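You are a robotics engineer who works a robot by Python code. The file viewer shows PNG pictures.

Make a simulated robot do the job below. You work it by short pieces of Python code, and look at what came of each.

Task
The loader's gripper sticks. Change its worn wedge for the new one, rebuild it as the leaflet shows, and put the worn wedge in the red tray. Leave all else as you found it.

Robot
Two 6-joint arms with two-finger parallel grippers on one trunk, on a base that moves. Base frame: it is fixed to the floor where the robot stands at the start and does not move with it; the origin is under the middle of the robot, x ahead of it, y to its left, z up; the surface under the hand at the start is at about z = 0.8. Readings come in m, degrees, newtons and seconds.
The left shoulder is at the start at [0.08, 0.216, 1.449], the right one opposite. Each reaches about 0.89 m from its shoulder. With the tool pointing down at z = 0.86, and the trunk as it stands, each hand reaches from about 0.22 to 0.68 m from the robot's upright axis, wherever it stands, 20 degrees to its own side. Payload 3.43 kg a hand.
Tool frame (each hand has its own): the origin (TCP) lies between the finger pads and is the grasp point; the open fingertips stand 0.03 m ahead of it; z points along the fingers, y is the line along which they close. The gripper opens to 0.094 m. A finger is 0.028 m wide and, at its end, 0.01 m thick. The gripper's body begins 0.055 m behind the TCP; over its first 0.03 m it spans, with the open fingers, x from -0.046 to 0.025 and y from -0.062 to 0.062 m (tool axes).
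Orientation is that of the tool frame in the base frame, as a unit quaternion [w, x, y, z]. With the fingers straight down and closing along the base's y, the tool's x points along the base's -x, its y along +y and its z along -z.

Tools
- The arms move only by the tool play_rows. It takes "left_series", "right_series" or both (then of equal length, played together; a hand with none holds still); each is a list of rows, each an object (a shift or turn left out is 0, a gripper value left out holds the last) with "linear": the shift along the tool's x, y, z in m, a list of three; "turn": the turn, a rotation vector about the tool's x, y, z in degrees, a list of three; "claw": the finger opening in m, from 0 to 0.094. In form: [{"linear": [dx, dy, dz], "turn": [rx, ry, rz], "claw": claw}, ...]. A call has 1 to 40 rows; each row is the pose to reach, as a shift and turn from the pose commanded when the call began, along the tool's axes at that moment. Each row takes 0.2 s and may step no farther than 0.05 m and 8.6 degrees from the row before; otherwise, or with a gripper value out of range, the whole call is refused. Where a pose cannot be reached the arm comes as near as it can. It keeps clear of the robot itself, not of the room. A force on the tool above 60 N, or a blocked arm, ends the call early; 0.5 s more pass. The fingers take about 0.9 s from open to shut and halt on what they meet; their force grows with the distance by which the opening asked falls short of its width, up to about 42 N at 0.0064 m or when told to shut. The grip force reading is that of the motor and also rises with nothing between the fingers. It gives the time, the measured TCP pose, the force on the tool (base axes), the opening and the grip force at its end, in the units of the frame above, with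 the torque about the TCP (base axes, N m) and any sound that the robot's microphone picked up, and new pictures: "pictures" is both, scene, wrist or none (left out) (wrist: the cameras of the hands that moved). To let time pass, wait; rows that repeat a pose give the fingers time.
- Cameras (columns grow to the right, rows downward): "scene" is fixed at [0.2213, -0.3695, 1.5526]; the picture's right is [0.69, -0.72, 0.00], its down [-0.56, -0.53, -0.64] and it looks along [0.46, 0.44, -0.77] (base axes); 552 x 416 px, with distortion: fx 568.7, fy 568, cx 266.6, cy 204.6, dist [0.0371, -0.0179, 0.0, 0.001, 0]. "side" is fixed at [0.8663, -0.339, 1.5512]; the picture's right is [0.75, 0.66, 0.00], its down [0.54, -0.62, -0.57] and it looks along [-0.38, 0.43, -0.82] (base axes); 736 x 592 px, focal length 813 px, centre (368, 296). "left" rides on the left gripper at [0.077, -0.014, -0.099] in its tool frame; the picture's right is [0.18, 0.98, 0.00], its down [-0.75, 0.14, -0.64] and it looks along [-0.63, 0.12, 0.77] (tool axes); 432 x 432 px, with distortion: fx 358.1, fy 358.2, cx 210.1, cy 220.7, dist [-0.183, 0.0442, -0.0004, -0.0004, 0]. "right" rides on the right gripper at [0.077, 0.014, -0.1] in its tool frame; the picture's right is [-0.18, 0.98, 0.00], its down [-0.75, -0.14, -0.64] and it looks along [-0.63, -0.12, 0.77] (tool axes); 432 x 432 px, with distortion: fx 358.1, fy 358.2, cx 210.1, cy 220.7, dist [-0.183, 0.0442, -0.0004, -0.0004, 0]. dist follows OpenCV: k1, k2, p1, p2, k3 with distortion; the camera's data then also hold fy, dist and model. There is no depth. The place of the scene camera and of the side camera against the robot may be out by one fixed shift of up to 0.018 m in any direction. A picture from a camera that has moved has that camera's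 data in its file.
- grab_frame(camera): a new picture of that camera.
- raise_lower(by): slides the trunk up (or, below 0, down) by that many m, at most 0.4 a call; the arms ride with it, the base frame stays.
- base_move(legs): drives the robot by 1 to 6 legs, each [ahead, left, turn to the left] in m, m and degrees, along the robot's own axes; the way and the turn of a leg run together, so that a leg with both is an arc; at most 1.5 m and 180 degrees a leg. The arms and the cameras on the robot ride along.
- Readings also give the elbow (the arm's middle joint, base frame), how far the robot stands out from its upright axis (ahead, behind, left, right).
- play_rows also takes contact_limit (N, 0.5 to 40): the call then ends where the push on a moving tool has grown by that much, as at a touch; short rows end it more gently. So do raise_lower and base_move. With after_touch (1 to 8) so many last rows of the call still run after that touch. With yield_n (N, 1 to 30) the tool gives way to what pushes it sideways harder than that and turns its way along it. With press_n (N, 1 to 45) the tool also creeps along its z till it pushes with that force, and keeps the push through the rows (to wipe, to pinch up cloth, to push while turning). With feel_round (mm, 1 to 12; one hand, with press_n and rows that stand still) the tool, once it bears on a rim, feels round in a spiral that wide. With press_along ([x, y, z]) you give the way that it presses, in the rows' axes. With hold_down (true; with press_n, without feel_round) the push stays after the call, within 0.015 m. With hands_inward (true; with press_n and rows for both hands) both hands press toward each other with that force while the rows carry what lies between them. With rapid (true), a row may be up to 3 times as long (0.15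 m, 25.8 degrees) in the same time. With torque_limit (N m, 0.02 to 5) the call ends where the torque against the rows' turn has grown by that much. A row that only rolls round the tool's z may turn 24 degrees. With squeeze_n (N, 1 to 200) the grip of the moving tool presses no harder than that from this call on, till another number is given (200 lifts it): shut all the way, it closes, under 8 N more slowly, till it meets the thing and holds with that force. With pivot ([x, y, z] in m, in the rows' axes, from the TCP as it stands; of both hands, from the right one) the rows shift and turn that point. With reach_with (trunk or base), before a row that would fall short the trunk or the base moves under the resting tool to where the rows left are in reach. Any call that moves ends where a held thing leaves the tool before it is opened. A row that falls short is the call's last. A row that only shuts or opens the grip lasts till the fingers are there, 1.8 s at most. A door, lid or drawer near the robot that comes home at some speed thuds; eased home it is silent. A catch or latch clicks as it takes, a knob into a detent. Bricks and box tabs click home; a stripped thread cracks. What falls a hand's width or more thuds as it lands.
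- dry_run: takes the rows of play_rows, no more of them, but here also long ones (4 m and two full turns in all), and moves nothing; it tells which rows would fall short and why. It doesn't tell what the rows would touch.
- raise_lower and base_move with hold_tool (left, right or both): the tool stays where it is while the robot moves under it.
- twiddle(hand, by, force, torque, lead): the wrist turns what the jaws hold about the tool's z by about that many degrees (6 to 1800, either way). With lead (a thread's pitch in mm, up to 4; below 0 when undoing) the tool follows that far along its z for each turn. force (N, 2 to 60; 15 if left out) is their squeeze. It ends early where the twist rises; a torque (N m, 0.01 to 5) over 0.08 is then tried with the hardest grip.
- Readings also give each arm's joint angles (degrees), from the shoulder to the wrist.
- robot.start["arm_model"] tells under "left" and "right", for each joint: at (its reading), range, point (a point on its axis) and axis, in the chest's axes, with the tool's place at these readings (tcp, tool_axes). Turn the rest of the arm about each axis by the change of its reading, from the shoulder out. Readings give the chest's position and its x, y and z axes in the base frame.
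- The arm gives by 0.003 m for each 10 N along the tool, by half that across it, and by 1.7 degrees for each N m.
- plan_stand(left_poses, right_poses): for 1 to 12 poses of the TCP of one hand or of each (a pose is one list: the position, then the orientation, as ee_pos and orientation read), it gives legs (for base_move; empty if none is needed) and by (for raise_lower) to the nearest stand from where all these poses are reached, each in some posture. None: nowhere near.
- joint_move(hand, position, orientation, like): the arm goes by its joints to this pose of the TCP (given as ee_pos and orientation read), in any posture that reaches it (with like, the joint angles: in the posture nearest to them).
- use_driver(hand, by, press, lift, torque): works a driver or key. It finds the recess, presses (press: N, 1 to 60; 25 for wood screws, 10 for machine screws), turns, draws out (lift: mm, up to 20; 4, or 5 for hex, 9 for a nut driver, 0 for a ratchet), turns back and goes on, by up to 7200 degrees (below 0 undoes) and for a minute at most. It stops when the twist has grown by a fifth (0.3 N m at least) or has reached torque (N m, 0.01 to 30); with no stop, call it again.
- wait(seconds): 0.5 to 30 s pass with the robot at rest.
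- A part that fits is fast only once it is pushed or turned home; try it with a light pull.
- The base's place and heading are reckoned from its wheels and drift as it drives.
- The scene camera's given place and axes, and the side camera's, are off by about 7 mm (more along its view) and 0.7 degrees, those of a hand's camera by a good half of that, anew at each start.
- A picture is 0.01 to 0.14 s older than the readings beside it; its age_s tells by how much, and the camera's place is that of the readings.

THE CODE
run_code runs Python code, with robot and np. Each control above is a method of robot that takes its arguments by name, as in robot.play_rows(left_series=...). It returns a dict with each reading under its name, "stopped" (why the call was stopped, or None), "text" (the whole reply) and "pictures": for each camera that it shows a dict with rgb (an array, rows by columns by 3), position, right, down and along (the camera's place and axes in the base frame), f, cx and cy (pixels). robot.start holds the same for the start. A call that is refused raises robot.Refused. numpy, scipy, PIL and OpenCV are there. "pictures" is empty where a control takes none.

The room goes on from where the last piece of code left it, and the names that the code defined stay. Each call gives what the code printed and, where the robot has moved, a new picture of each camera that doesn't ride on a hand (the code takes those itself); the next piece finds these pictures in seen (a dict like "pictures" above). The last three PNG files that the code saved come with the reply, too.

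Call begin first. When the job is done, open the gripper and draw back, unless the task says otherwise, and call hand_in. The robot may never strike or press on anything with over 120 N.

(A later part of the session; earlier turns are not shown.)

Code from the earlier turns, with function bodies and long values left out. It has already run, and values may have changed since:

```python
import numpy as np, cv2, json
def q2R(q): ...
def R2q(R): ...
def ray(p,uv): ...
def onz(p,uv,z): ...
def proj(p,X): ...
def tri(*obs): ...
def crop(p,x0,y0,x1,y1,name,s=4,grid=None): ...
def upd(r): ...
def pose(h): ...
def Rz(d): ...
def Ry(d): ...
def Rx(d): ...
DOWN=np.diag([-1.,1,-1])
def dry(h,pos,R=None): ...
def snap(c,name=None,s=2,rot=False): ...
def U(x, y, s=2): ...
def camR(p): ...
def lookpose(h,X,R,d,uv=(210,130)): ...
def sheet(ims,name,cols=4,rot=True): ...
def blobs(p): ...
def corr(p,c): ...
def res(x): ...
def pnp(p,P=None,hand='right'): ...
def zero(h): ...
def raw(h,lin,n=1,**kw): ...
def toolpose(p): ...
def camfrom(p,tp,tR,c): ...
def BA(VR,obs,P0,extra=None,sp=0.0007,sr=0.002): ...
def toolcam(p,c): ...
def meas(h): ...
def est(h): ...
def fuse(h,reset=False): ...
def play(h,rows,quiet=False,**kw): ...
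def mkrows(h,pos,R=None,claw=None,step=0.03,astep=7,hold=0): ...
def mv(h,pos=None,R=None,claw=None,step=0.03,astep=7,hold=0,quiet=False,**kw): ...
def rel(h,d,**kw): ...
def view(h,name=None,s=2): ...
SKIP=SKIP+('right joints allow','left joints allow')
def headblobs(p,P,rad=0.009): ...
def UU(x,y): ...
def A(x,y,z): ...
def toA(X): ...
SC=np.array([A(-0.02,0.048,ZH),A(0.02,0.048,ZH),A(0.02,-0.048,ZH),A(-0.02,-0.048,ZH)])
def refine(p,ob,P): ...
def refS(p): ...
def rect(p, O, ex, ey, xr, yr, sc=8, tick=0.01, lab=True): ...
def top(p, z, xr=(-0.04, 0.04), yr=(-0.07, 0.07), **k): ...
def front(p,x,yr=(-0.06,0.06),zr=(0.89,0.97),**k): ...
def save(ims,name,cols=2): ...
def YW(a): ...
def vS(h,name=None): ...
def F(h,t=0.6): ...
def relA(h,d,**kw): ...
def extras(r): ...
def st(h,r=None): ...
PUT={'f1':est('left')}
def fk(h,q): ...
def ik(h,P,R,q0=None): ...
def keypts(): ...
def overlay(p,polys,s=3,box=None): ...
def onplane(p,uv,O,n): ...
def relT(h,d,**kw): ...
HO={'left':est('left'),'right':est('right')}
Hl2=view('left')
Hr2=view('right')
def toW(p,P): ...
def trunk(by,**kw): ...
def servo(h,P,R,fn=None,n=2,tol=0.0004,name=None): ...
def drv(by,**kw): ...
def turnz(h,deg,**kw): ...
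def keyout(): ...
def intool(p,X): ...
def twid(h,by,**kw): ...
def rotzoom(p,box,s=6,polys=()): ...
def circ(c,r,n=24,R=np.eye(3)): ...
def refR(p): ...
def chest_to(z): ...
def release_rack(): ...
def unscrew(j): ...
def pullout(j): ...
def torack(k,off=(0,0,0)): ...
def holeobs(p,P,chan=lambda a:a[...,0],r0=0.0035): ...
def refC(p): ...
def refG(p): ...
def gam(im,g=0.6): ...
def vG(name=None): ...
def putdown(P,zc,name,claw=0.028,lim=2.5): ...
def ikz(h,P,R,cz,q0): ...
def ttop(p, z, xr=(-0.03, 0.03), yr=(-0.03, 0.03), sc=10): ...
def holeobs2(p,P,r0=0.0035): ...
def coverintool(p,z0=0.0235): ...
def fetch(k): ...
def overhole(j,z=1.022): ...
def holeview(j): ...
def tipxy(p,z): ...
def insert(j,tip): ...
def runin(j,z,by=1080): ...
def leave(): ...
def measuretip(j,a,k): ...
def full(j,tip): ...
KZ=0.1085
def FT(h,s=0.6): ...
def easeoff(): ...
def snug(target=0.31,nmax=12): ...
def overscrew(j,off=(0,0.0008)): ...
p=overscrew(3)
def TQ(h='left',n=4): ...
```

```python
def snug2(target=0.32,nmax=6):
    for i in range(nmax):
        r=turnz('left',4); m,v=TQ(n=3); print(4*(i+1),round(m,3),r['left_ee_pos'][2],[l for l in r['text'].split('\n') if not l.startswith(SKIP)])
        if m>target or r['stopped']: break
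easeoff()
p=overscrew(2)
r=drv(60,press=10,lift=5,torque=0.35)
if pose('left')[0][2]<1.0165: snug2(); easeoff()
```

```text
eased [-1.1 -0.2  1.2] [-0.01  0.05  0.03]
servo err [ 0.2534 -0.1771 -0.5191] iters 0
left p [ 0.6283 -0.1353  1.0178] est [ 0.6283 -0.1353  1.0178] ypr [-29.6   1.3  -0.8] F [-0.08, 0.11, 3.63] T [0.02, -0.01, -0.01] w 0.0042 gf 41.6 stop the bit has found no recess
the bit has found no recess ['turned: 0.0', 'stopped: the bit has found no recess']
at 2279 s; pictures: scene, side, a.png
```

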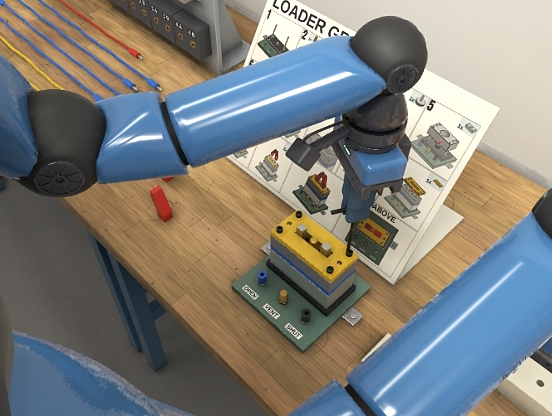

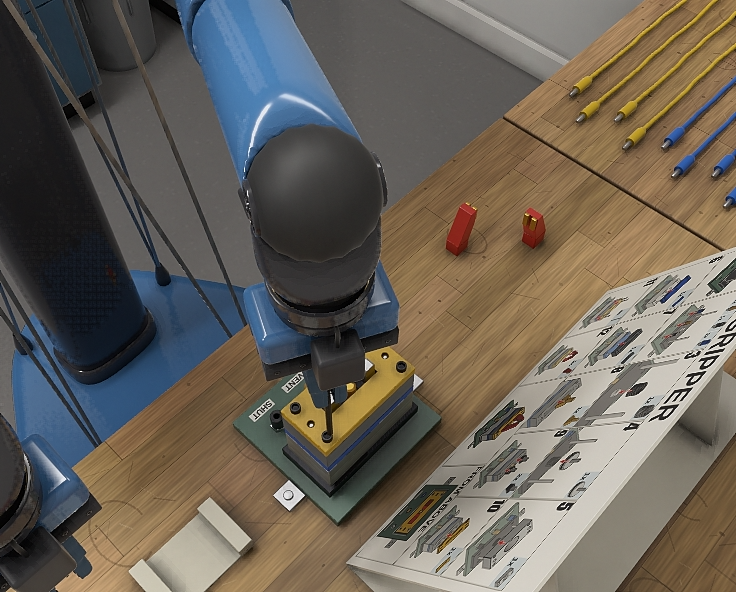

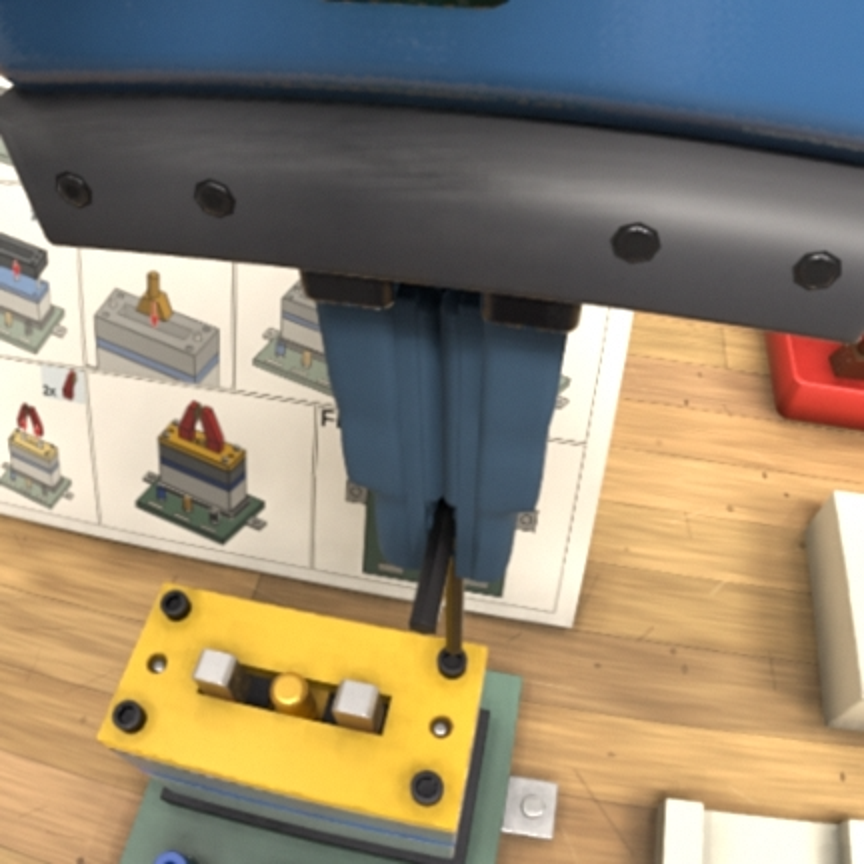

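```python
keyout()
mv('left',A(-0.012,-0.012,1.035),YW(0),quiet=True)
t=view('left')
save([ttop(t,KZ,xr=(-0.012,0.015),yr=(-0.012,0.012),sc=18),rotzoom(t,(150,240,260,380),4)],'b.png')
```

```text
at 2282 s; pictures: scene, side, b.png
```

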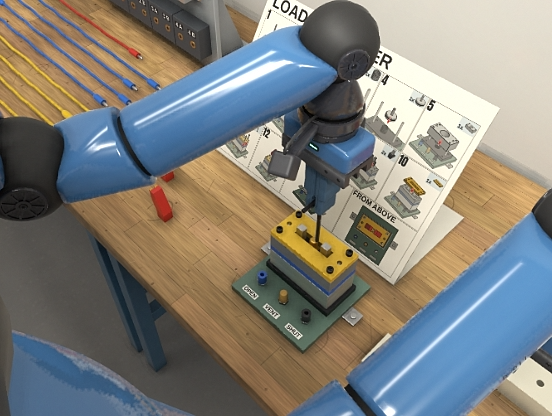

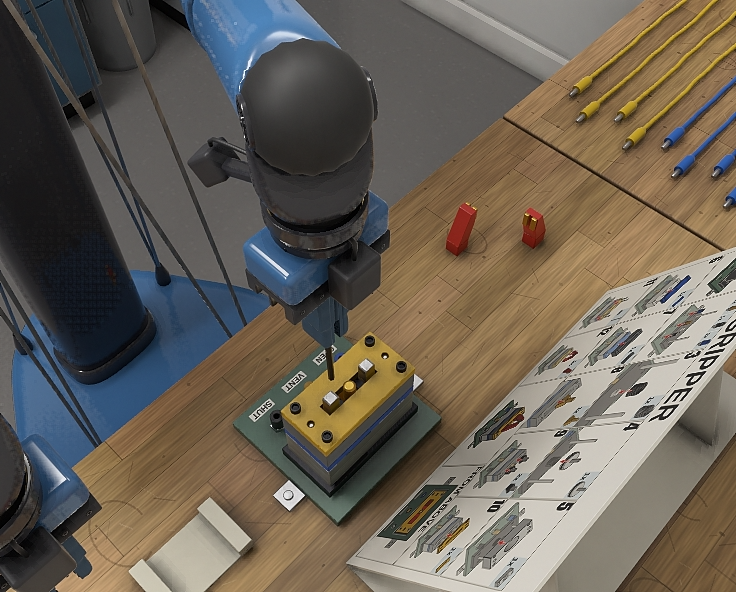

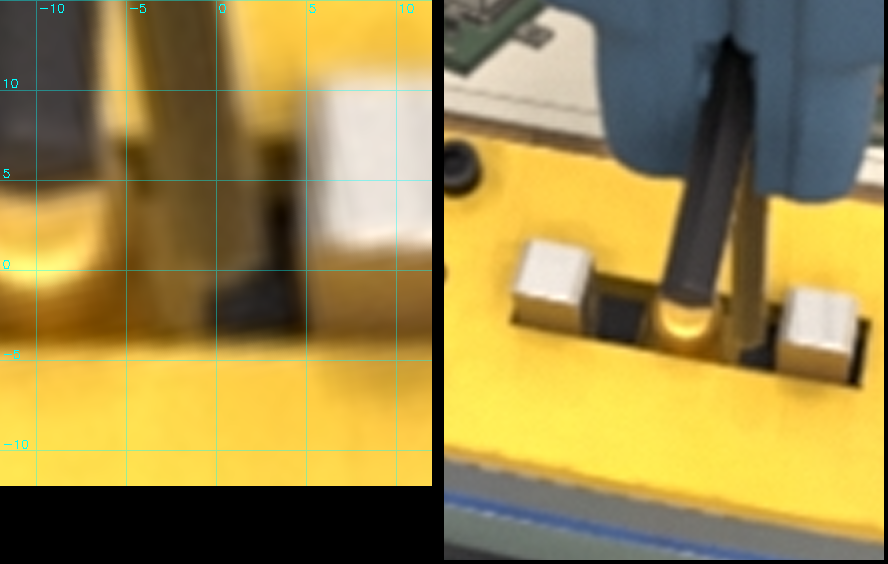

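```python
mv('left',A(0.006,-0.012,1.035),YW(0),quiet=True)
t=view('left')
save([ttop(t,KZ,xr=(-0.012,0.015),yr=(-0.012,0.012),sc=18),rotzoom(t,(150,240,260,380),4)],'b.png')
```

```text
at 2283 s; pictures: scene, side, b.png
```

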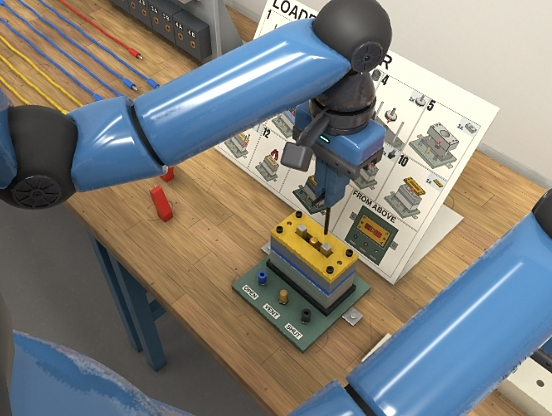

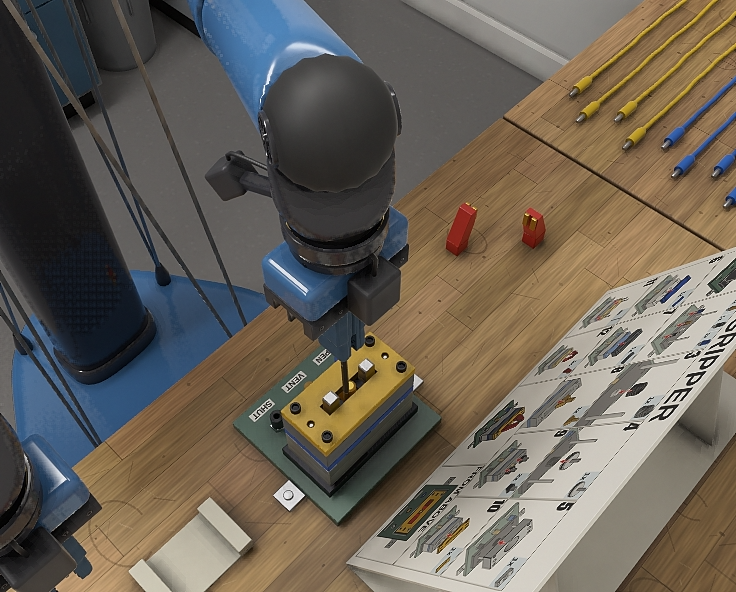

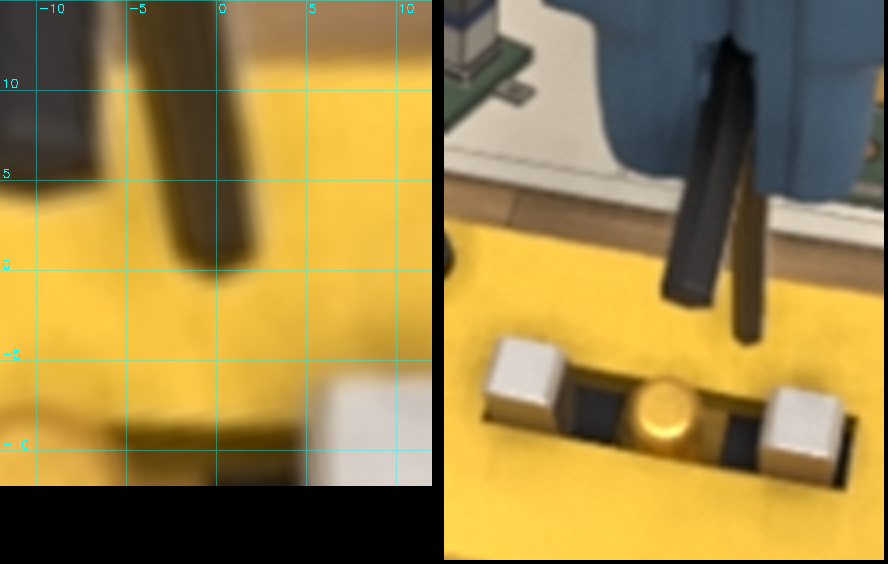

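```python
p=overscrew(2,(-0.0022,0.0))
save([ttop(p,KZ,xr=(-0.012,0.015),yr=(-0.012,0.012),sc=18),rotzoom(p,(150,240,260,380),4)],'b.png')
r=drv(90,press=10,lift=5,torque=0.35)
if pose('left')[0][2]<1.0165 and 'no recess' not in (r['stopped'] or ''): snug2(); easeoff()
```

```text
servo err [-0.2862  0.0521  0.5598] iters 0
left p [ 0.6288 -0.1381  1.0126] est [ 0.6288 -0.1381  1.0126] ypr [-80.2   1.2  -0.5] F [-0.5, -0.5, 0.8] T [-0.02, 0.14, 0.0] w 0.0042 gf 41.6 stop the grip bears no more twist
the grip bears no more twist ['turned: 19.0', 'stopped: the grip bears no more twist']
4 0.247 1.0126 []
8 0.33 1.0126 []
eased [0.3 0.2 0.9] [0.03 0.03 0.03]
at 2307 s; pictures: scene, side, a.png, b.png
```

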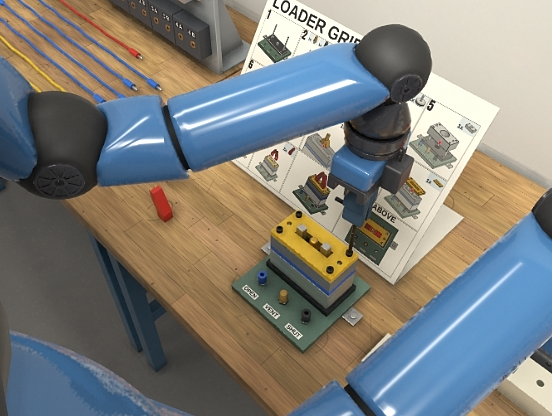

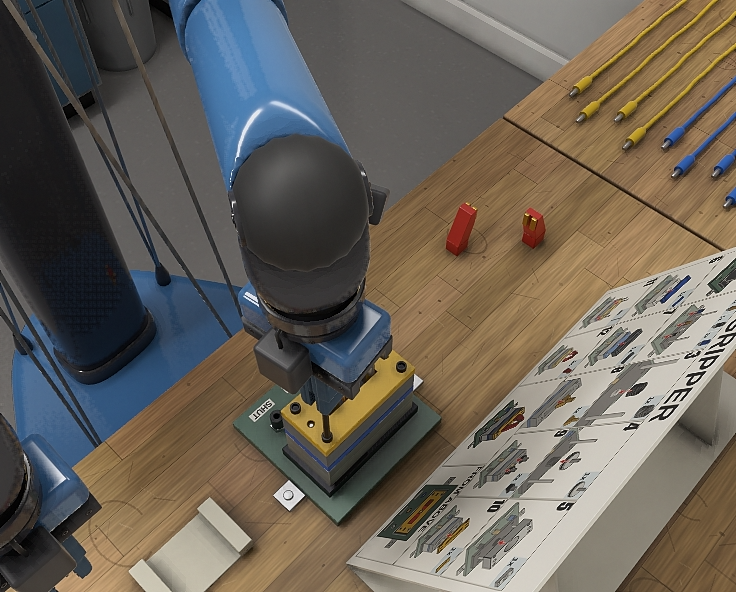

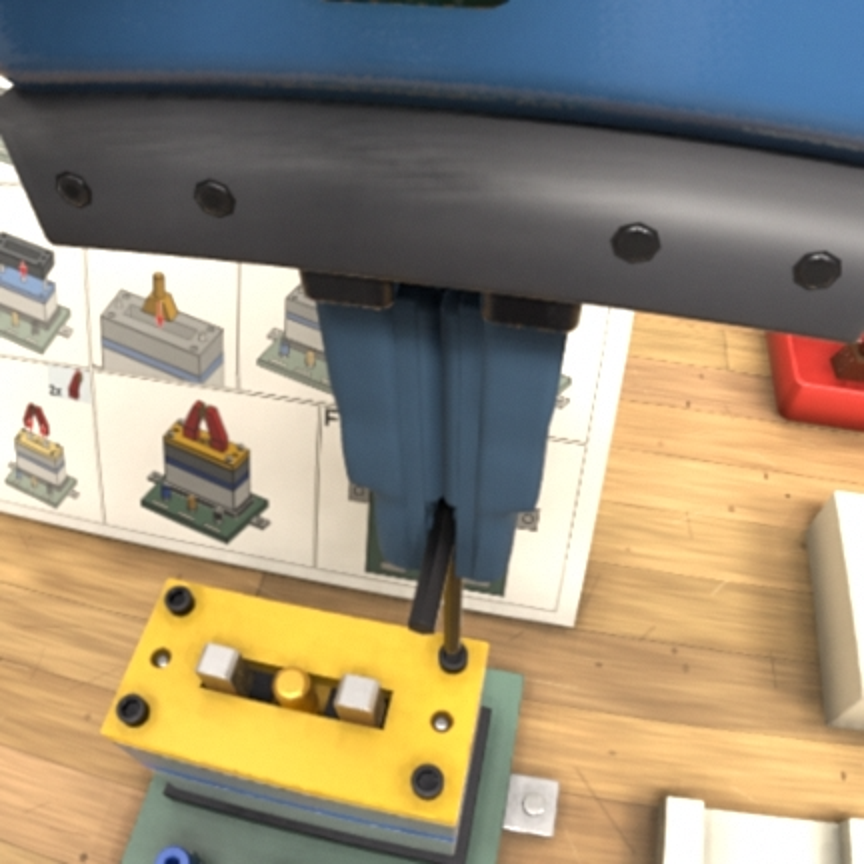

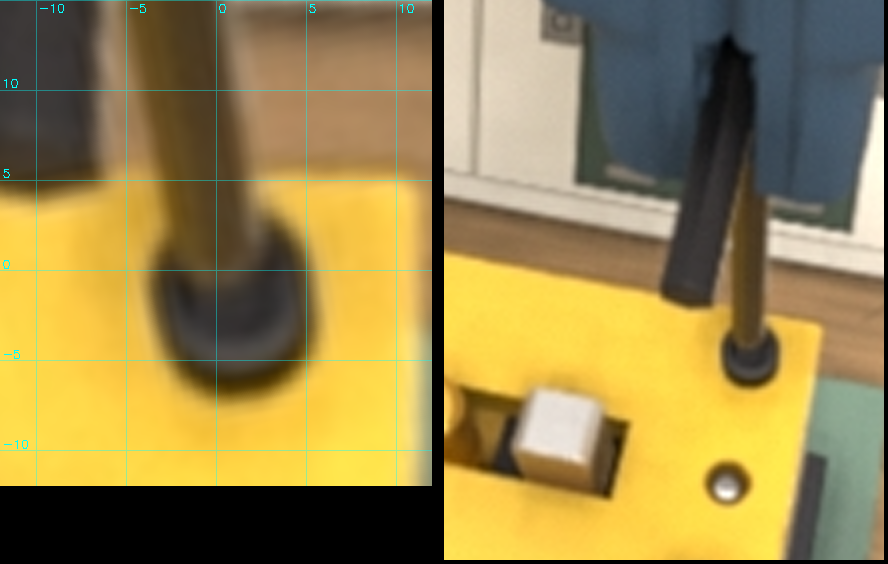

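```python
def keytip():
    keyout()
    mv('left',[*est('left')[0][:2],1.04],quiet=True)
    mv('left',A(0.006,-0.012,1.035),YW(0),quiet=True)
    t=view('left')
    im=ttop(t,KZ,xr=(-0.012,0.015),yr=(-0.012,0.012),sc=18)
    save([im,rotzoom(t,(150,240,260,380),4)],'b.png')
    g=im[:,:,0].astype(float)
    sub=g[:,216-80:216+80]
    m=sub<165
    rows=[i for i in range(150,380) if m[i].sum()>12]
    # first contiguous run
    e=150
    while e+1 in rows: e+=1
    cols=np.where(m[e-35])[0]; cy=(cols.mean()-80)/18
    vert=15-e/18
    print('vertex',vert,'y',cy,'w',len(cols)/18)
    return (-(vert+2.7)/1000,(cy+0.2)/1000)
off=keytip(); print(off)
```

```text
vertex 0.0 y 0.75 w 4.777777777777778
(-0.0027, np.float64(0.00095))
at 2312 s; pictures: scene, side, b.png
```

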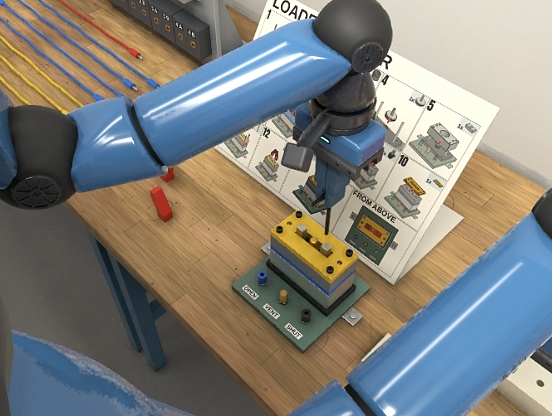

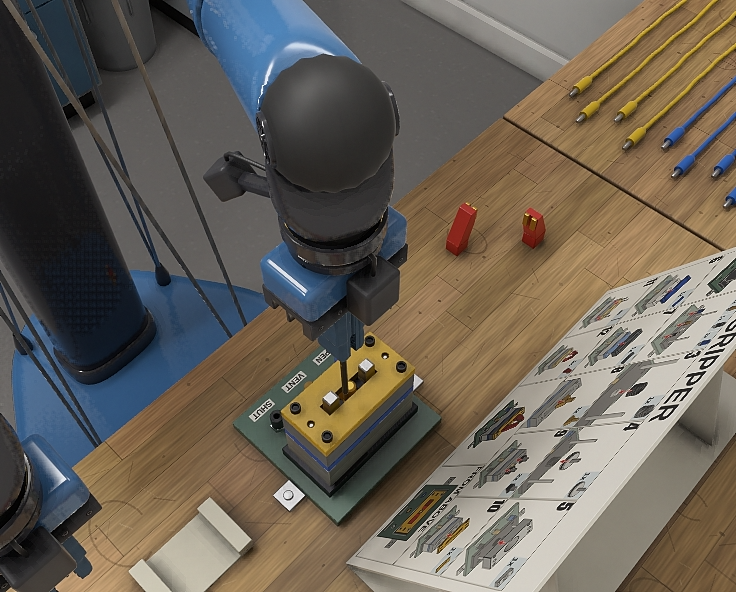

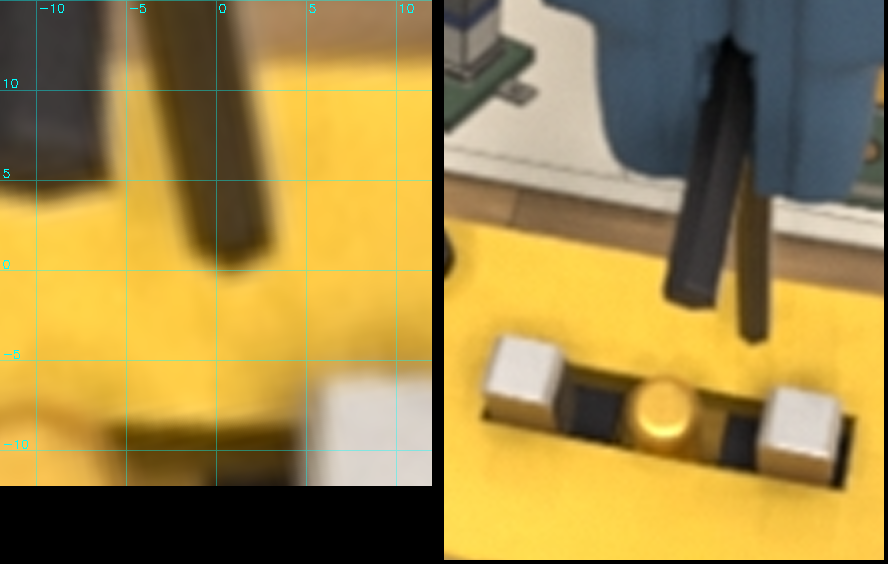

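```python
p=overscrew(1,(-0.0025,0.0006))
r=drv(90,press=10,lift=5,torque=0.35)
if pose('left')[0][2]<1.0165 and 'no recess' not in (r['stopped'] or ''):
    snug2(); easeoff()
    off=keytip(); print(off)
    p=overscrew(0,(off[0]+0.0002,off[1]-0.0003))
    r=drv(90,press=10,lift=5,torque=0.35)
    if pose('left')[0][2]<1.0165 and 'no recess' not in (r['stopped'] or ''): snug2(); easeoff()
```

```text
servo err [ 0.5075 -0.8552  0.1518] iters 1
left p [ 0.6259 -0.043   1.0134] est [ 0.6259 -0.043   1.0134] ypr [-22.   -2.    0.7] F [0.2, 1.2, 1.4] T [0.08, 0.02, 0.02] w 0.0042 gf 42.1 stop the grip bears no more twist
the grip bears no more twist ['turned: 4.0', 'stopped: the grip bears no more twist']
4 0.09 1.0135 []
8 0.293 1.0131 []
12 0.31 1.0131 []
16 0.277 1.013 []
20 0.263 1.013 []
24 0.23 1.013 []
eased [-0.7  0.1  3.6] [ 0.02 -0.02  0.  ]
vertex -3.0 y 0.4166666666666667 w 4.888888888888889
(0.0002999999999999998, np.float64(0.0006166666666666667))
servo err [-0.7213 -0.5832 -0.125 ] iters 1
left p [ 0.5919 -0.04    1.0128] est [ 0.5919 -0.04    1.0128] ypr [-37.3  -0.1   0. ] F [-2.2, -2.1, 2.5] T [0.1, 0.05, 0.32] w 0.0043 gf 42.1 stop the grip bears no more twist
the grip bears no more twist ['turned: 19.0', 'stopped: the grip bears no more twist']
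4 0.71 1.0128 []
eased [-0.8 -0.9  0.9] [-0.01  0.08  0.02]
at 2381 s; pictures: scene, side, b.png, a.png
```

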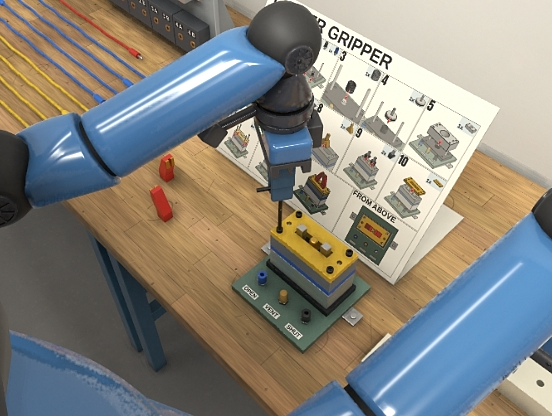

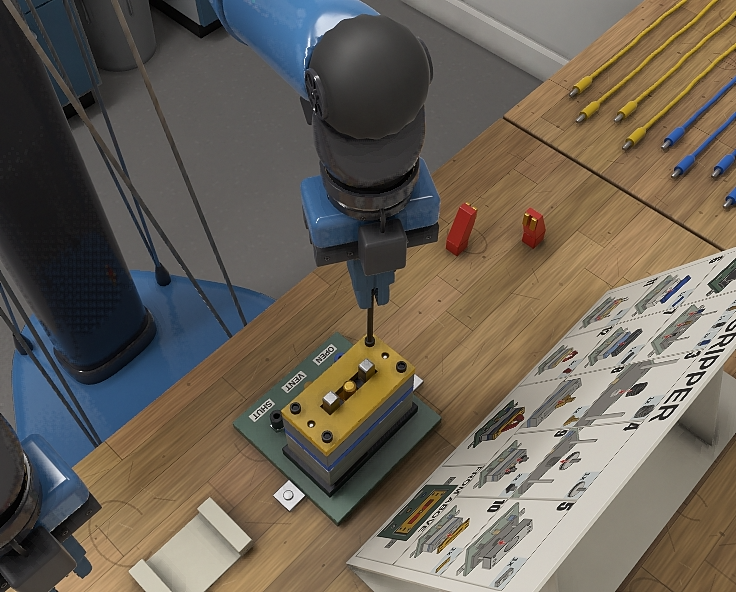

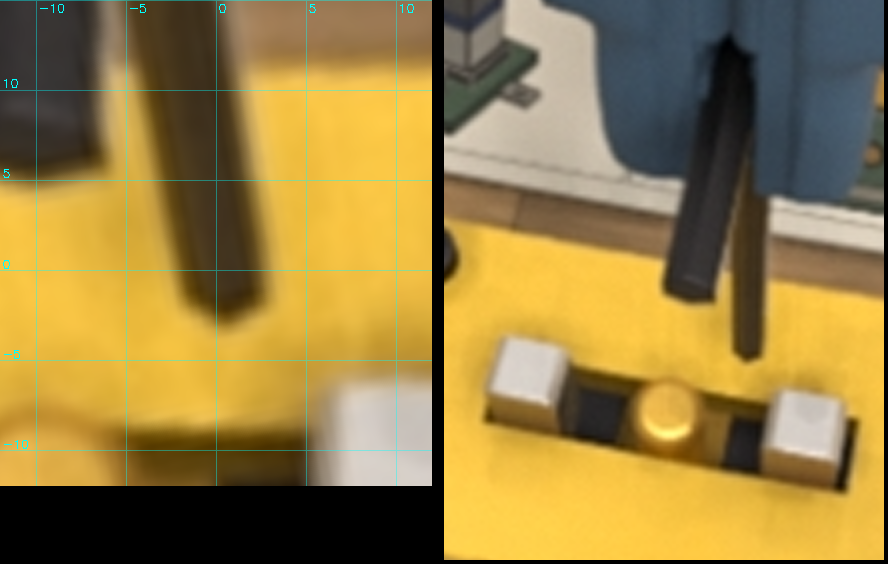

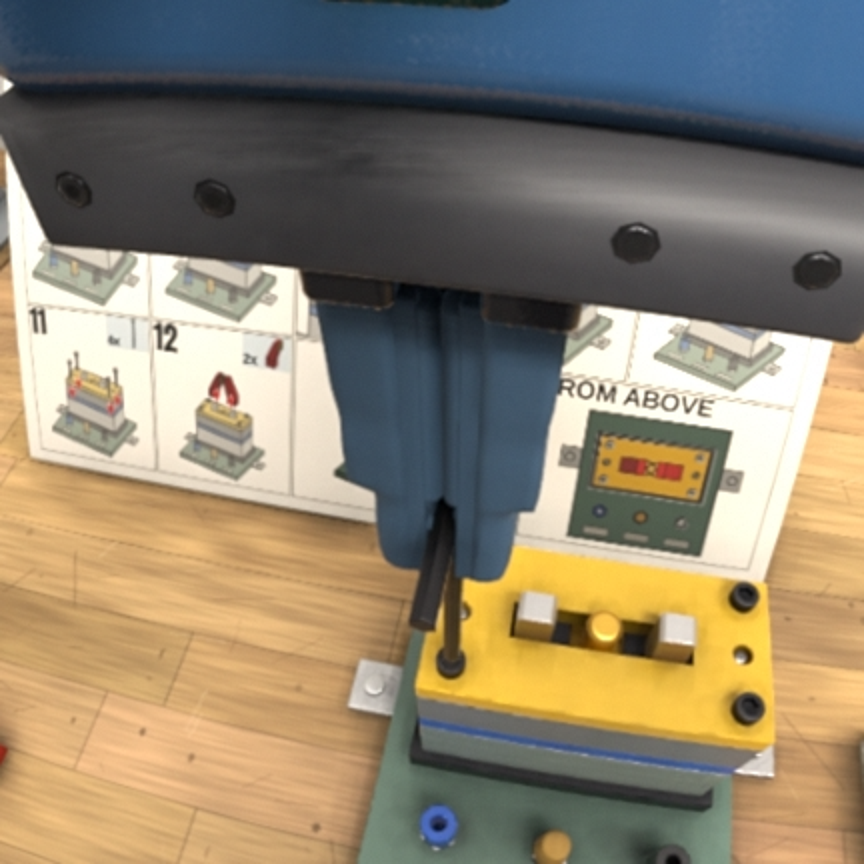

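```python
def home(target=0.40,nmax=30,step=2.5):
    out=[]
    for i in range(nmax):
        r=turnz('left',step); tq=r['left_ft_torque'][2]
        if tq>0.34: tq=TQ(n=2)[0]
        out.append(round(float(tq),2)); ex=[l for l in r['text'].split('\n') if not l.startswith(SKIP)]
        if ex: print(ex)
        if tq>target or r['stopped']: break
    print('steps',len(out),out,r['left_ee_pos']); return tq>target
def finish(j):
    off=keytip(); print(off)
    p=overscrew(j,(off[0]+0.0001,off[1]-0.0003))
    r=drv(90,press=10,lift=5,torque=0.35)
    if pose('left')[0][2]<1.0165 and 'no recess' not in (r['stopped'] or ''):
        m=TQ(n=2)[0]; print('start torque',m)
        ok=True if m>0.42 else home()
        easeoff(); return ok
    return False
print(finish(2))
```

```text
vertex -2.833333333333332 y 0.9722222222222222 w 4.777777777777778
(0.00013333333333333198, np.float64(0.0011722222222222223))
servo err [-0.4724 -0.1312  0.1505] iters 1
left p [ 0.628  -0.1392  1.0138] est [ 0.628  -0.1392  1.0138] ypr [-36.1   0.3   0.1] F [-0.3, 0.0, 0.2] T [0.11, 0.02, 0.32] w 0.0044 gf 41.9 stop the grip bears no more twist
the grip bears no more twist ['turned: 5.0', 'stopped: the grip bears no more twist']
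start torque 0.31
steps 1 [0.59] [0.6278, -0.1391, 1.0138]
eased [-0.3 -0.8  0.7] [0.02 0.02 0.03]
True
at 2412 s; pictures: scene, side, b.png, a.png
```

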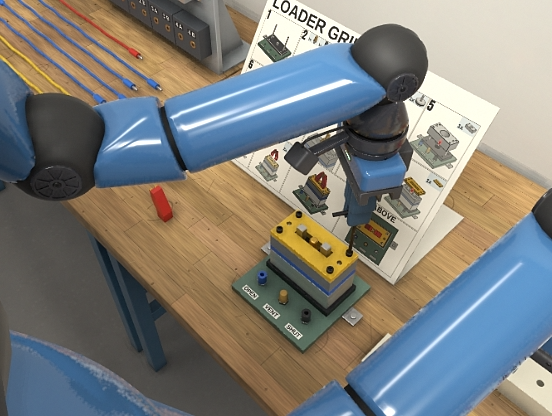

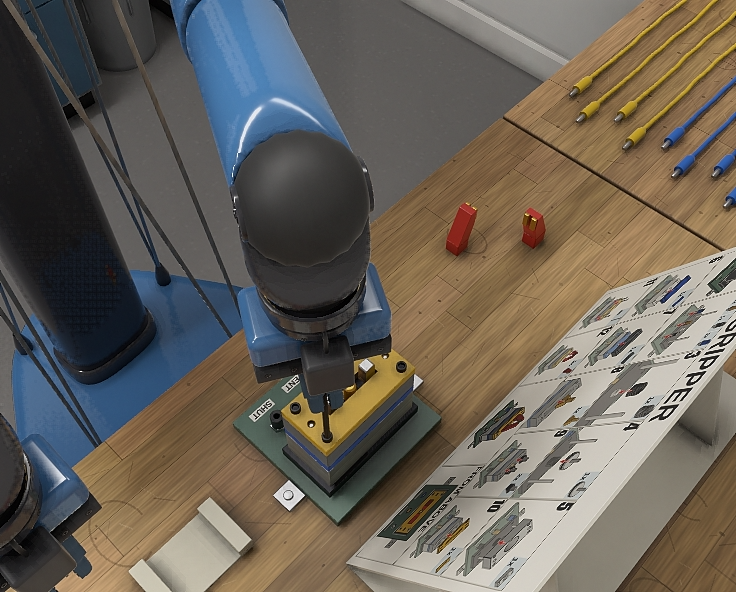

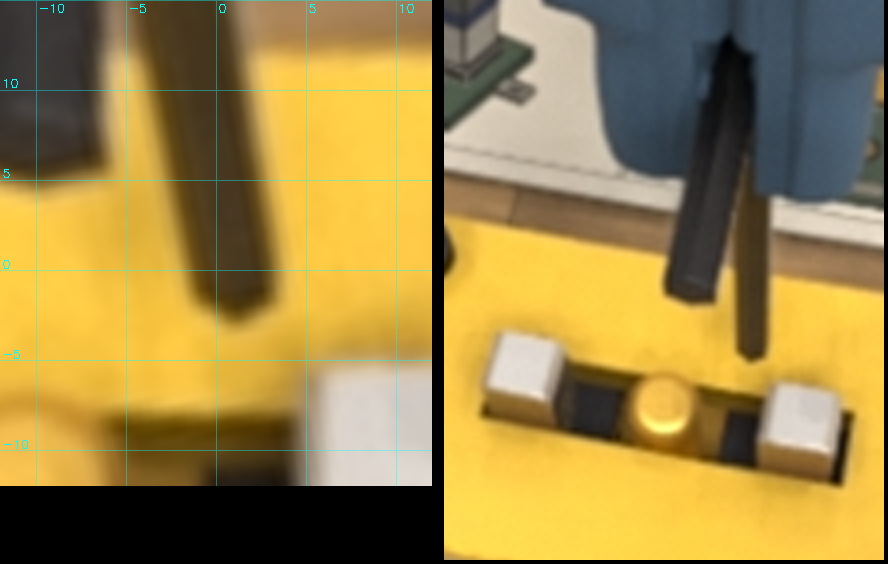

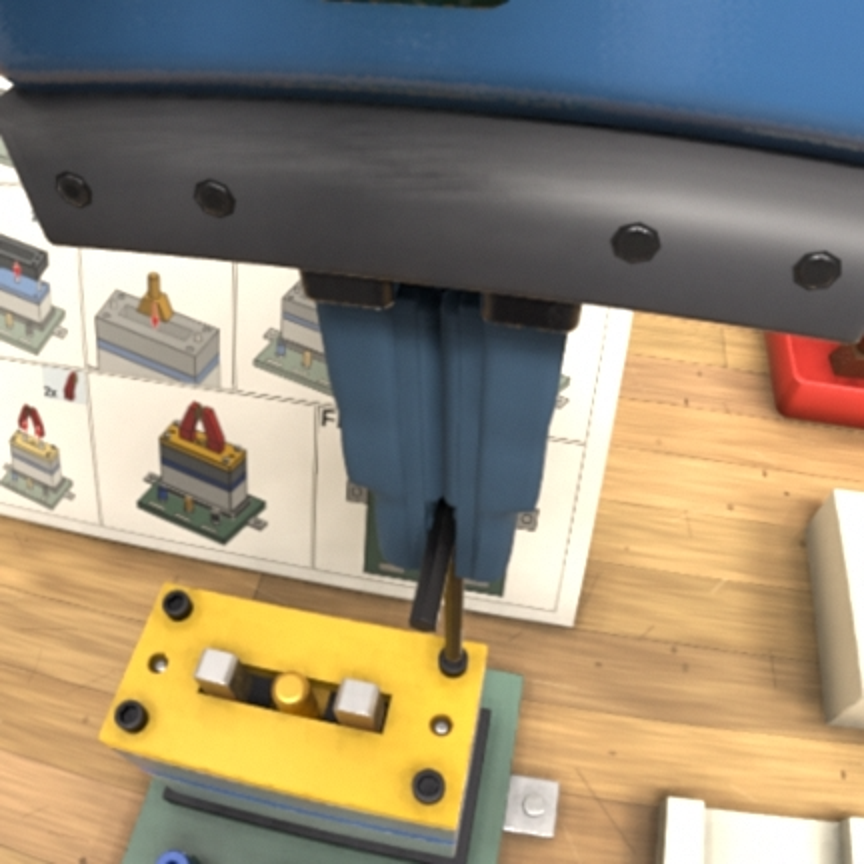

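```python
ok=finish(1); print(ok)
if ok: print(finish(3))
```

```text
vertex -2.444444444444443 y 0.7777777777777778 w 4.833333333333333
(-0.0002555555555555573, np.float64(0.000977777777777778))
servo err [ 0.729   0.5836 -0.5954] iters 1
left p [ 0.6303 -0.0427  1.0141] est [ 0.6303 -0.0427  1.0141] ypr [-50.7  -0.1   0.3] F [-0.2, 1.2, 0.9] T [0.05, 0.09, -0.01] w 0.0042 gf 41.9 stop the grip bears no more twist
the grip bears no more twist ['turned: 5.0', 'stopped: the grip bears no more twist']
start torque 0.045000000000000005
steps 3 [0.09, 0.32, 0.52] [0.6305, -0.0424, 1.0142]
eased [-0.4 -0.3  0.1] [0.03 0.03 0.  ]
True
caught [-0.6, 1.0, -1.6] [0.02, 0.02, 0.04]
vertex -2.944444444444443 y 0.6666666666666666 w 4.833333333333333
(0.0002444444444444427, np.float64(0.0008666666666666667))
servo err [ 0.2863 -1.0296  0.1353] iters 1
left p [ 0.5871 -0.1394  1.0143] est [ 0.5871 -0.1394  1.0143] ypr [-50.    0.8   1. ] F [-1.0, 0.6, 0.1] T [0.06, 0.05, 0.03] w 0.004 gf 42.3 stop the grip bears no more twist
the grip bears no more twist ['turned: 4.0', 'stopped: the grip bears no more twist']
start torque 0.045
steps 5 [0.3, 0.28, 0.32, 0.4, 0.59] [0.5883, -0.1388, 1.0127]
eased [-0.7  0.1  0. ] [0.05 0.05 0.02]
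True
at 2484 s; pictures: scene, side, b.png, a.png
```

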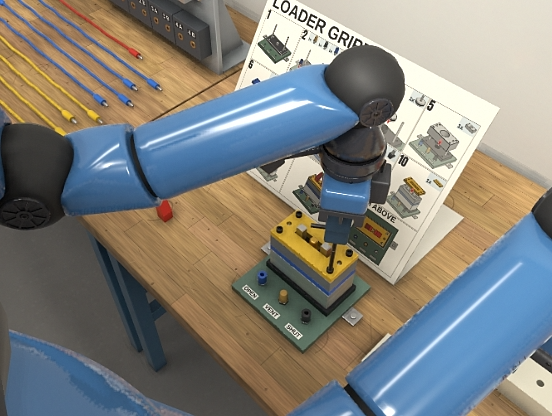

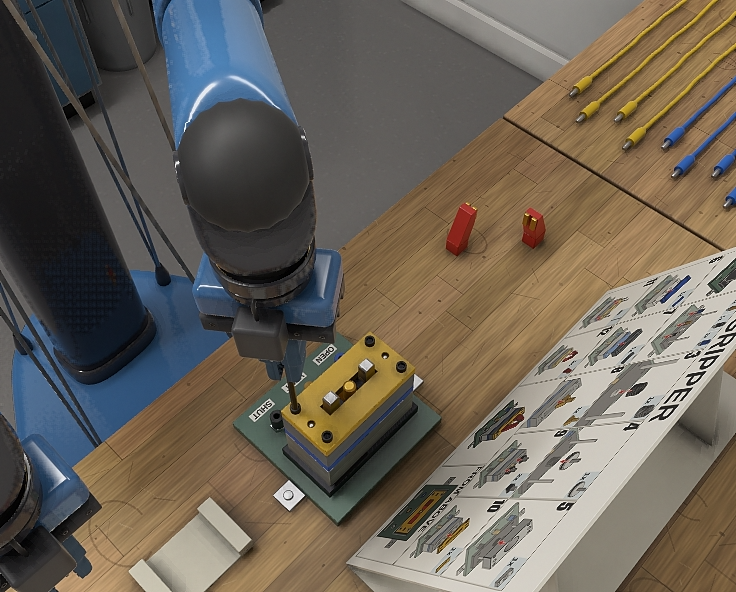

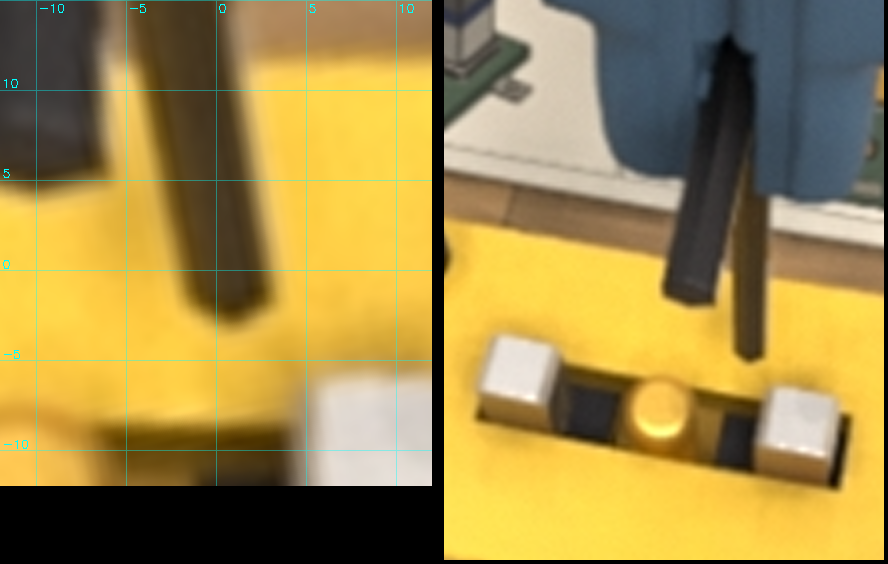

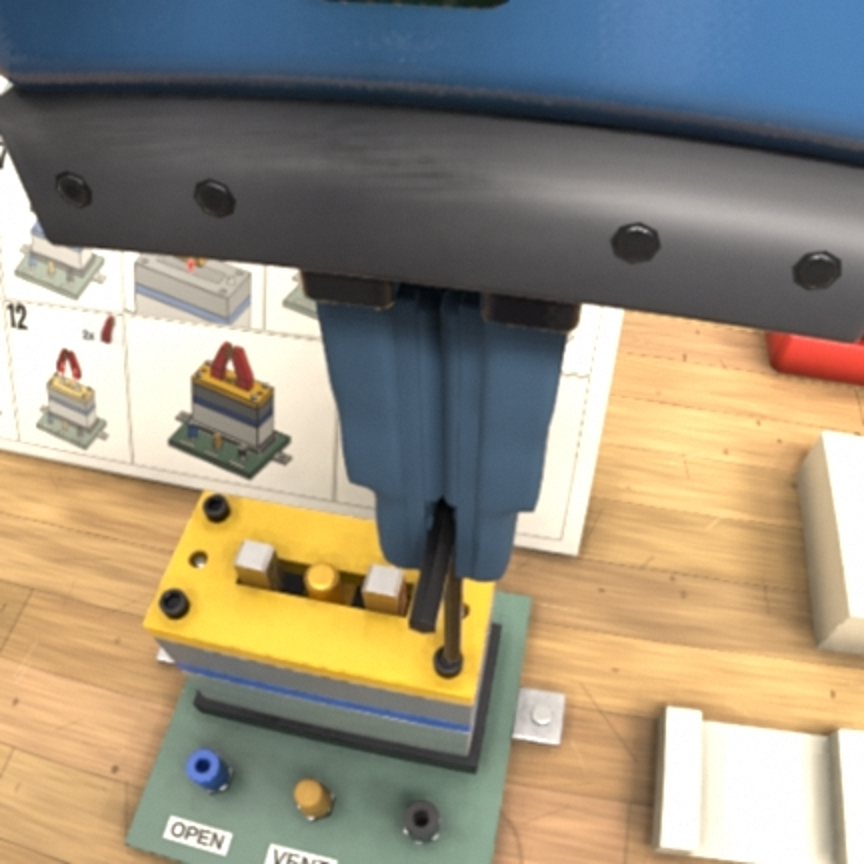

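```python
off=keytip(); print(off)
mv('left',[0.60,0.06,1.04],Ry(-8)@DOWN,quiet=True)
for h in HO: print(h,HO[h][0],'\n',HO[h][1])
pl,Rl=HO['left']; pr,Rr=HO['right']
for z in (0.101,0.0085): print(Rr.T@(pl+Rl@[0,0,z]-pr))
print(Rr.T@Rl)
print(PUT['key'])
save([rotzoom(Hl2,(0,0,432,432),2)],'a.png'); save([rotzoom(Hr2,(0,0,432,432),2)],'c.png')
```

```text
caught [-2.1, -0.8, 3.6] [0.02, 0.19, 0.02]
vertex -2.333333333333332 y 0.9722222222222222 w 4.777777777777778
(-0.000366666666666668, np.float64(0.0011722222222222223))
left [ 0.5869 -0.0285  1.0561] 
 [[-0.9658  0.1835  0.1832]
 [ 0.0003  0.7073 -0.7069]
 [-0.2593 -0.6827 -0.6832]]
right [ 0.5962 -0.0845  1.0243] 
 [[-0.1827  0.966   0.1831]
 [ 0.7072 -0.0002  0.707 ]
 [ 0.683   0.2586 -0.6831]]
[-0.038  -0.0008  0.0162]
[ 0.0545 -0.0008  0.0162]
[[-0.0004  0.0004 -1.    ]
 [-1.      0.0006  0.0004]
 [ 0.0006  1.      0.0004]]
(array([ 0.5679, -0.2638,  0.8374]), array([[-0.0388, -0.9992,  0.0001],
       [-0.9992,  0.0388, -0.0006],
       [ 0.0006, -0.0001, -1.    ]]))
at 2492 s; pictures: scene, side, b.png, a.png, c.png
```

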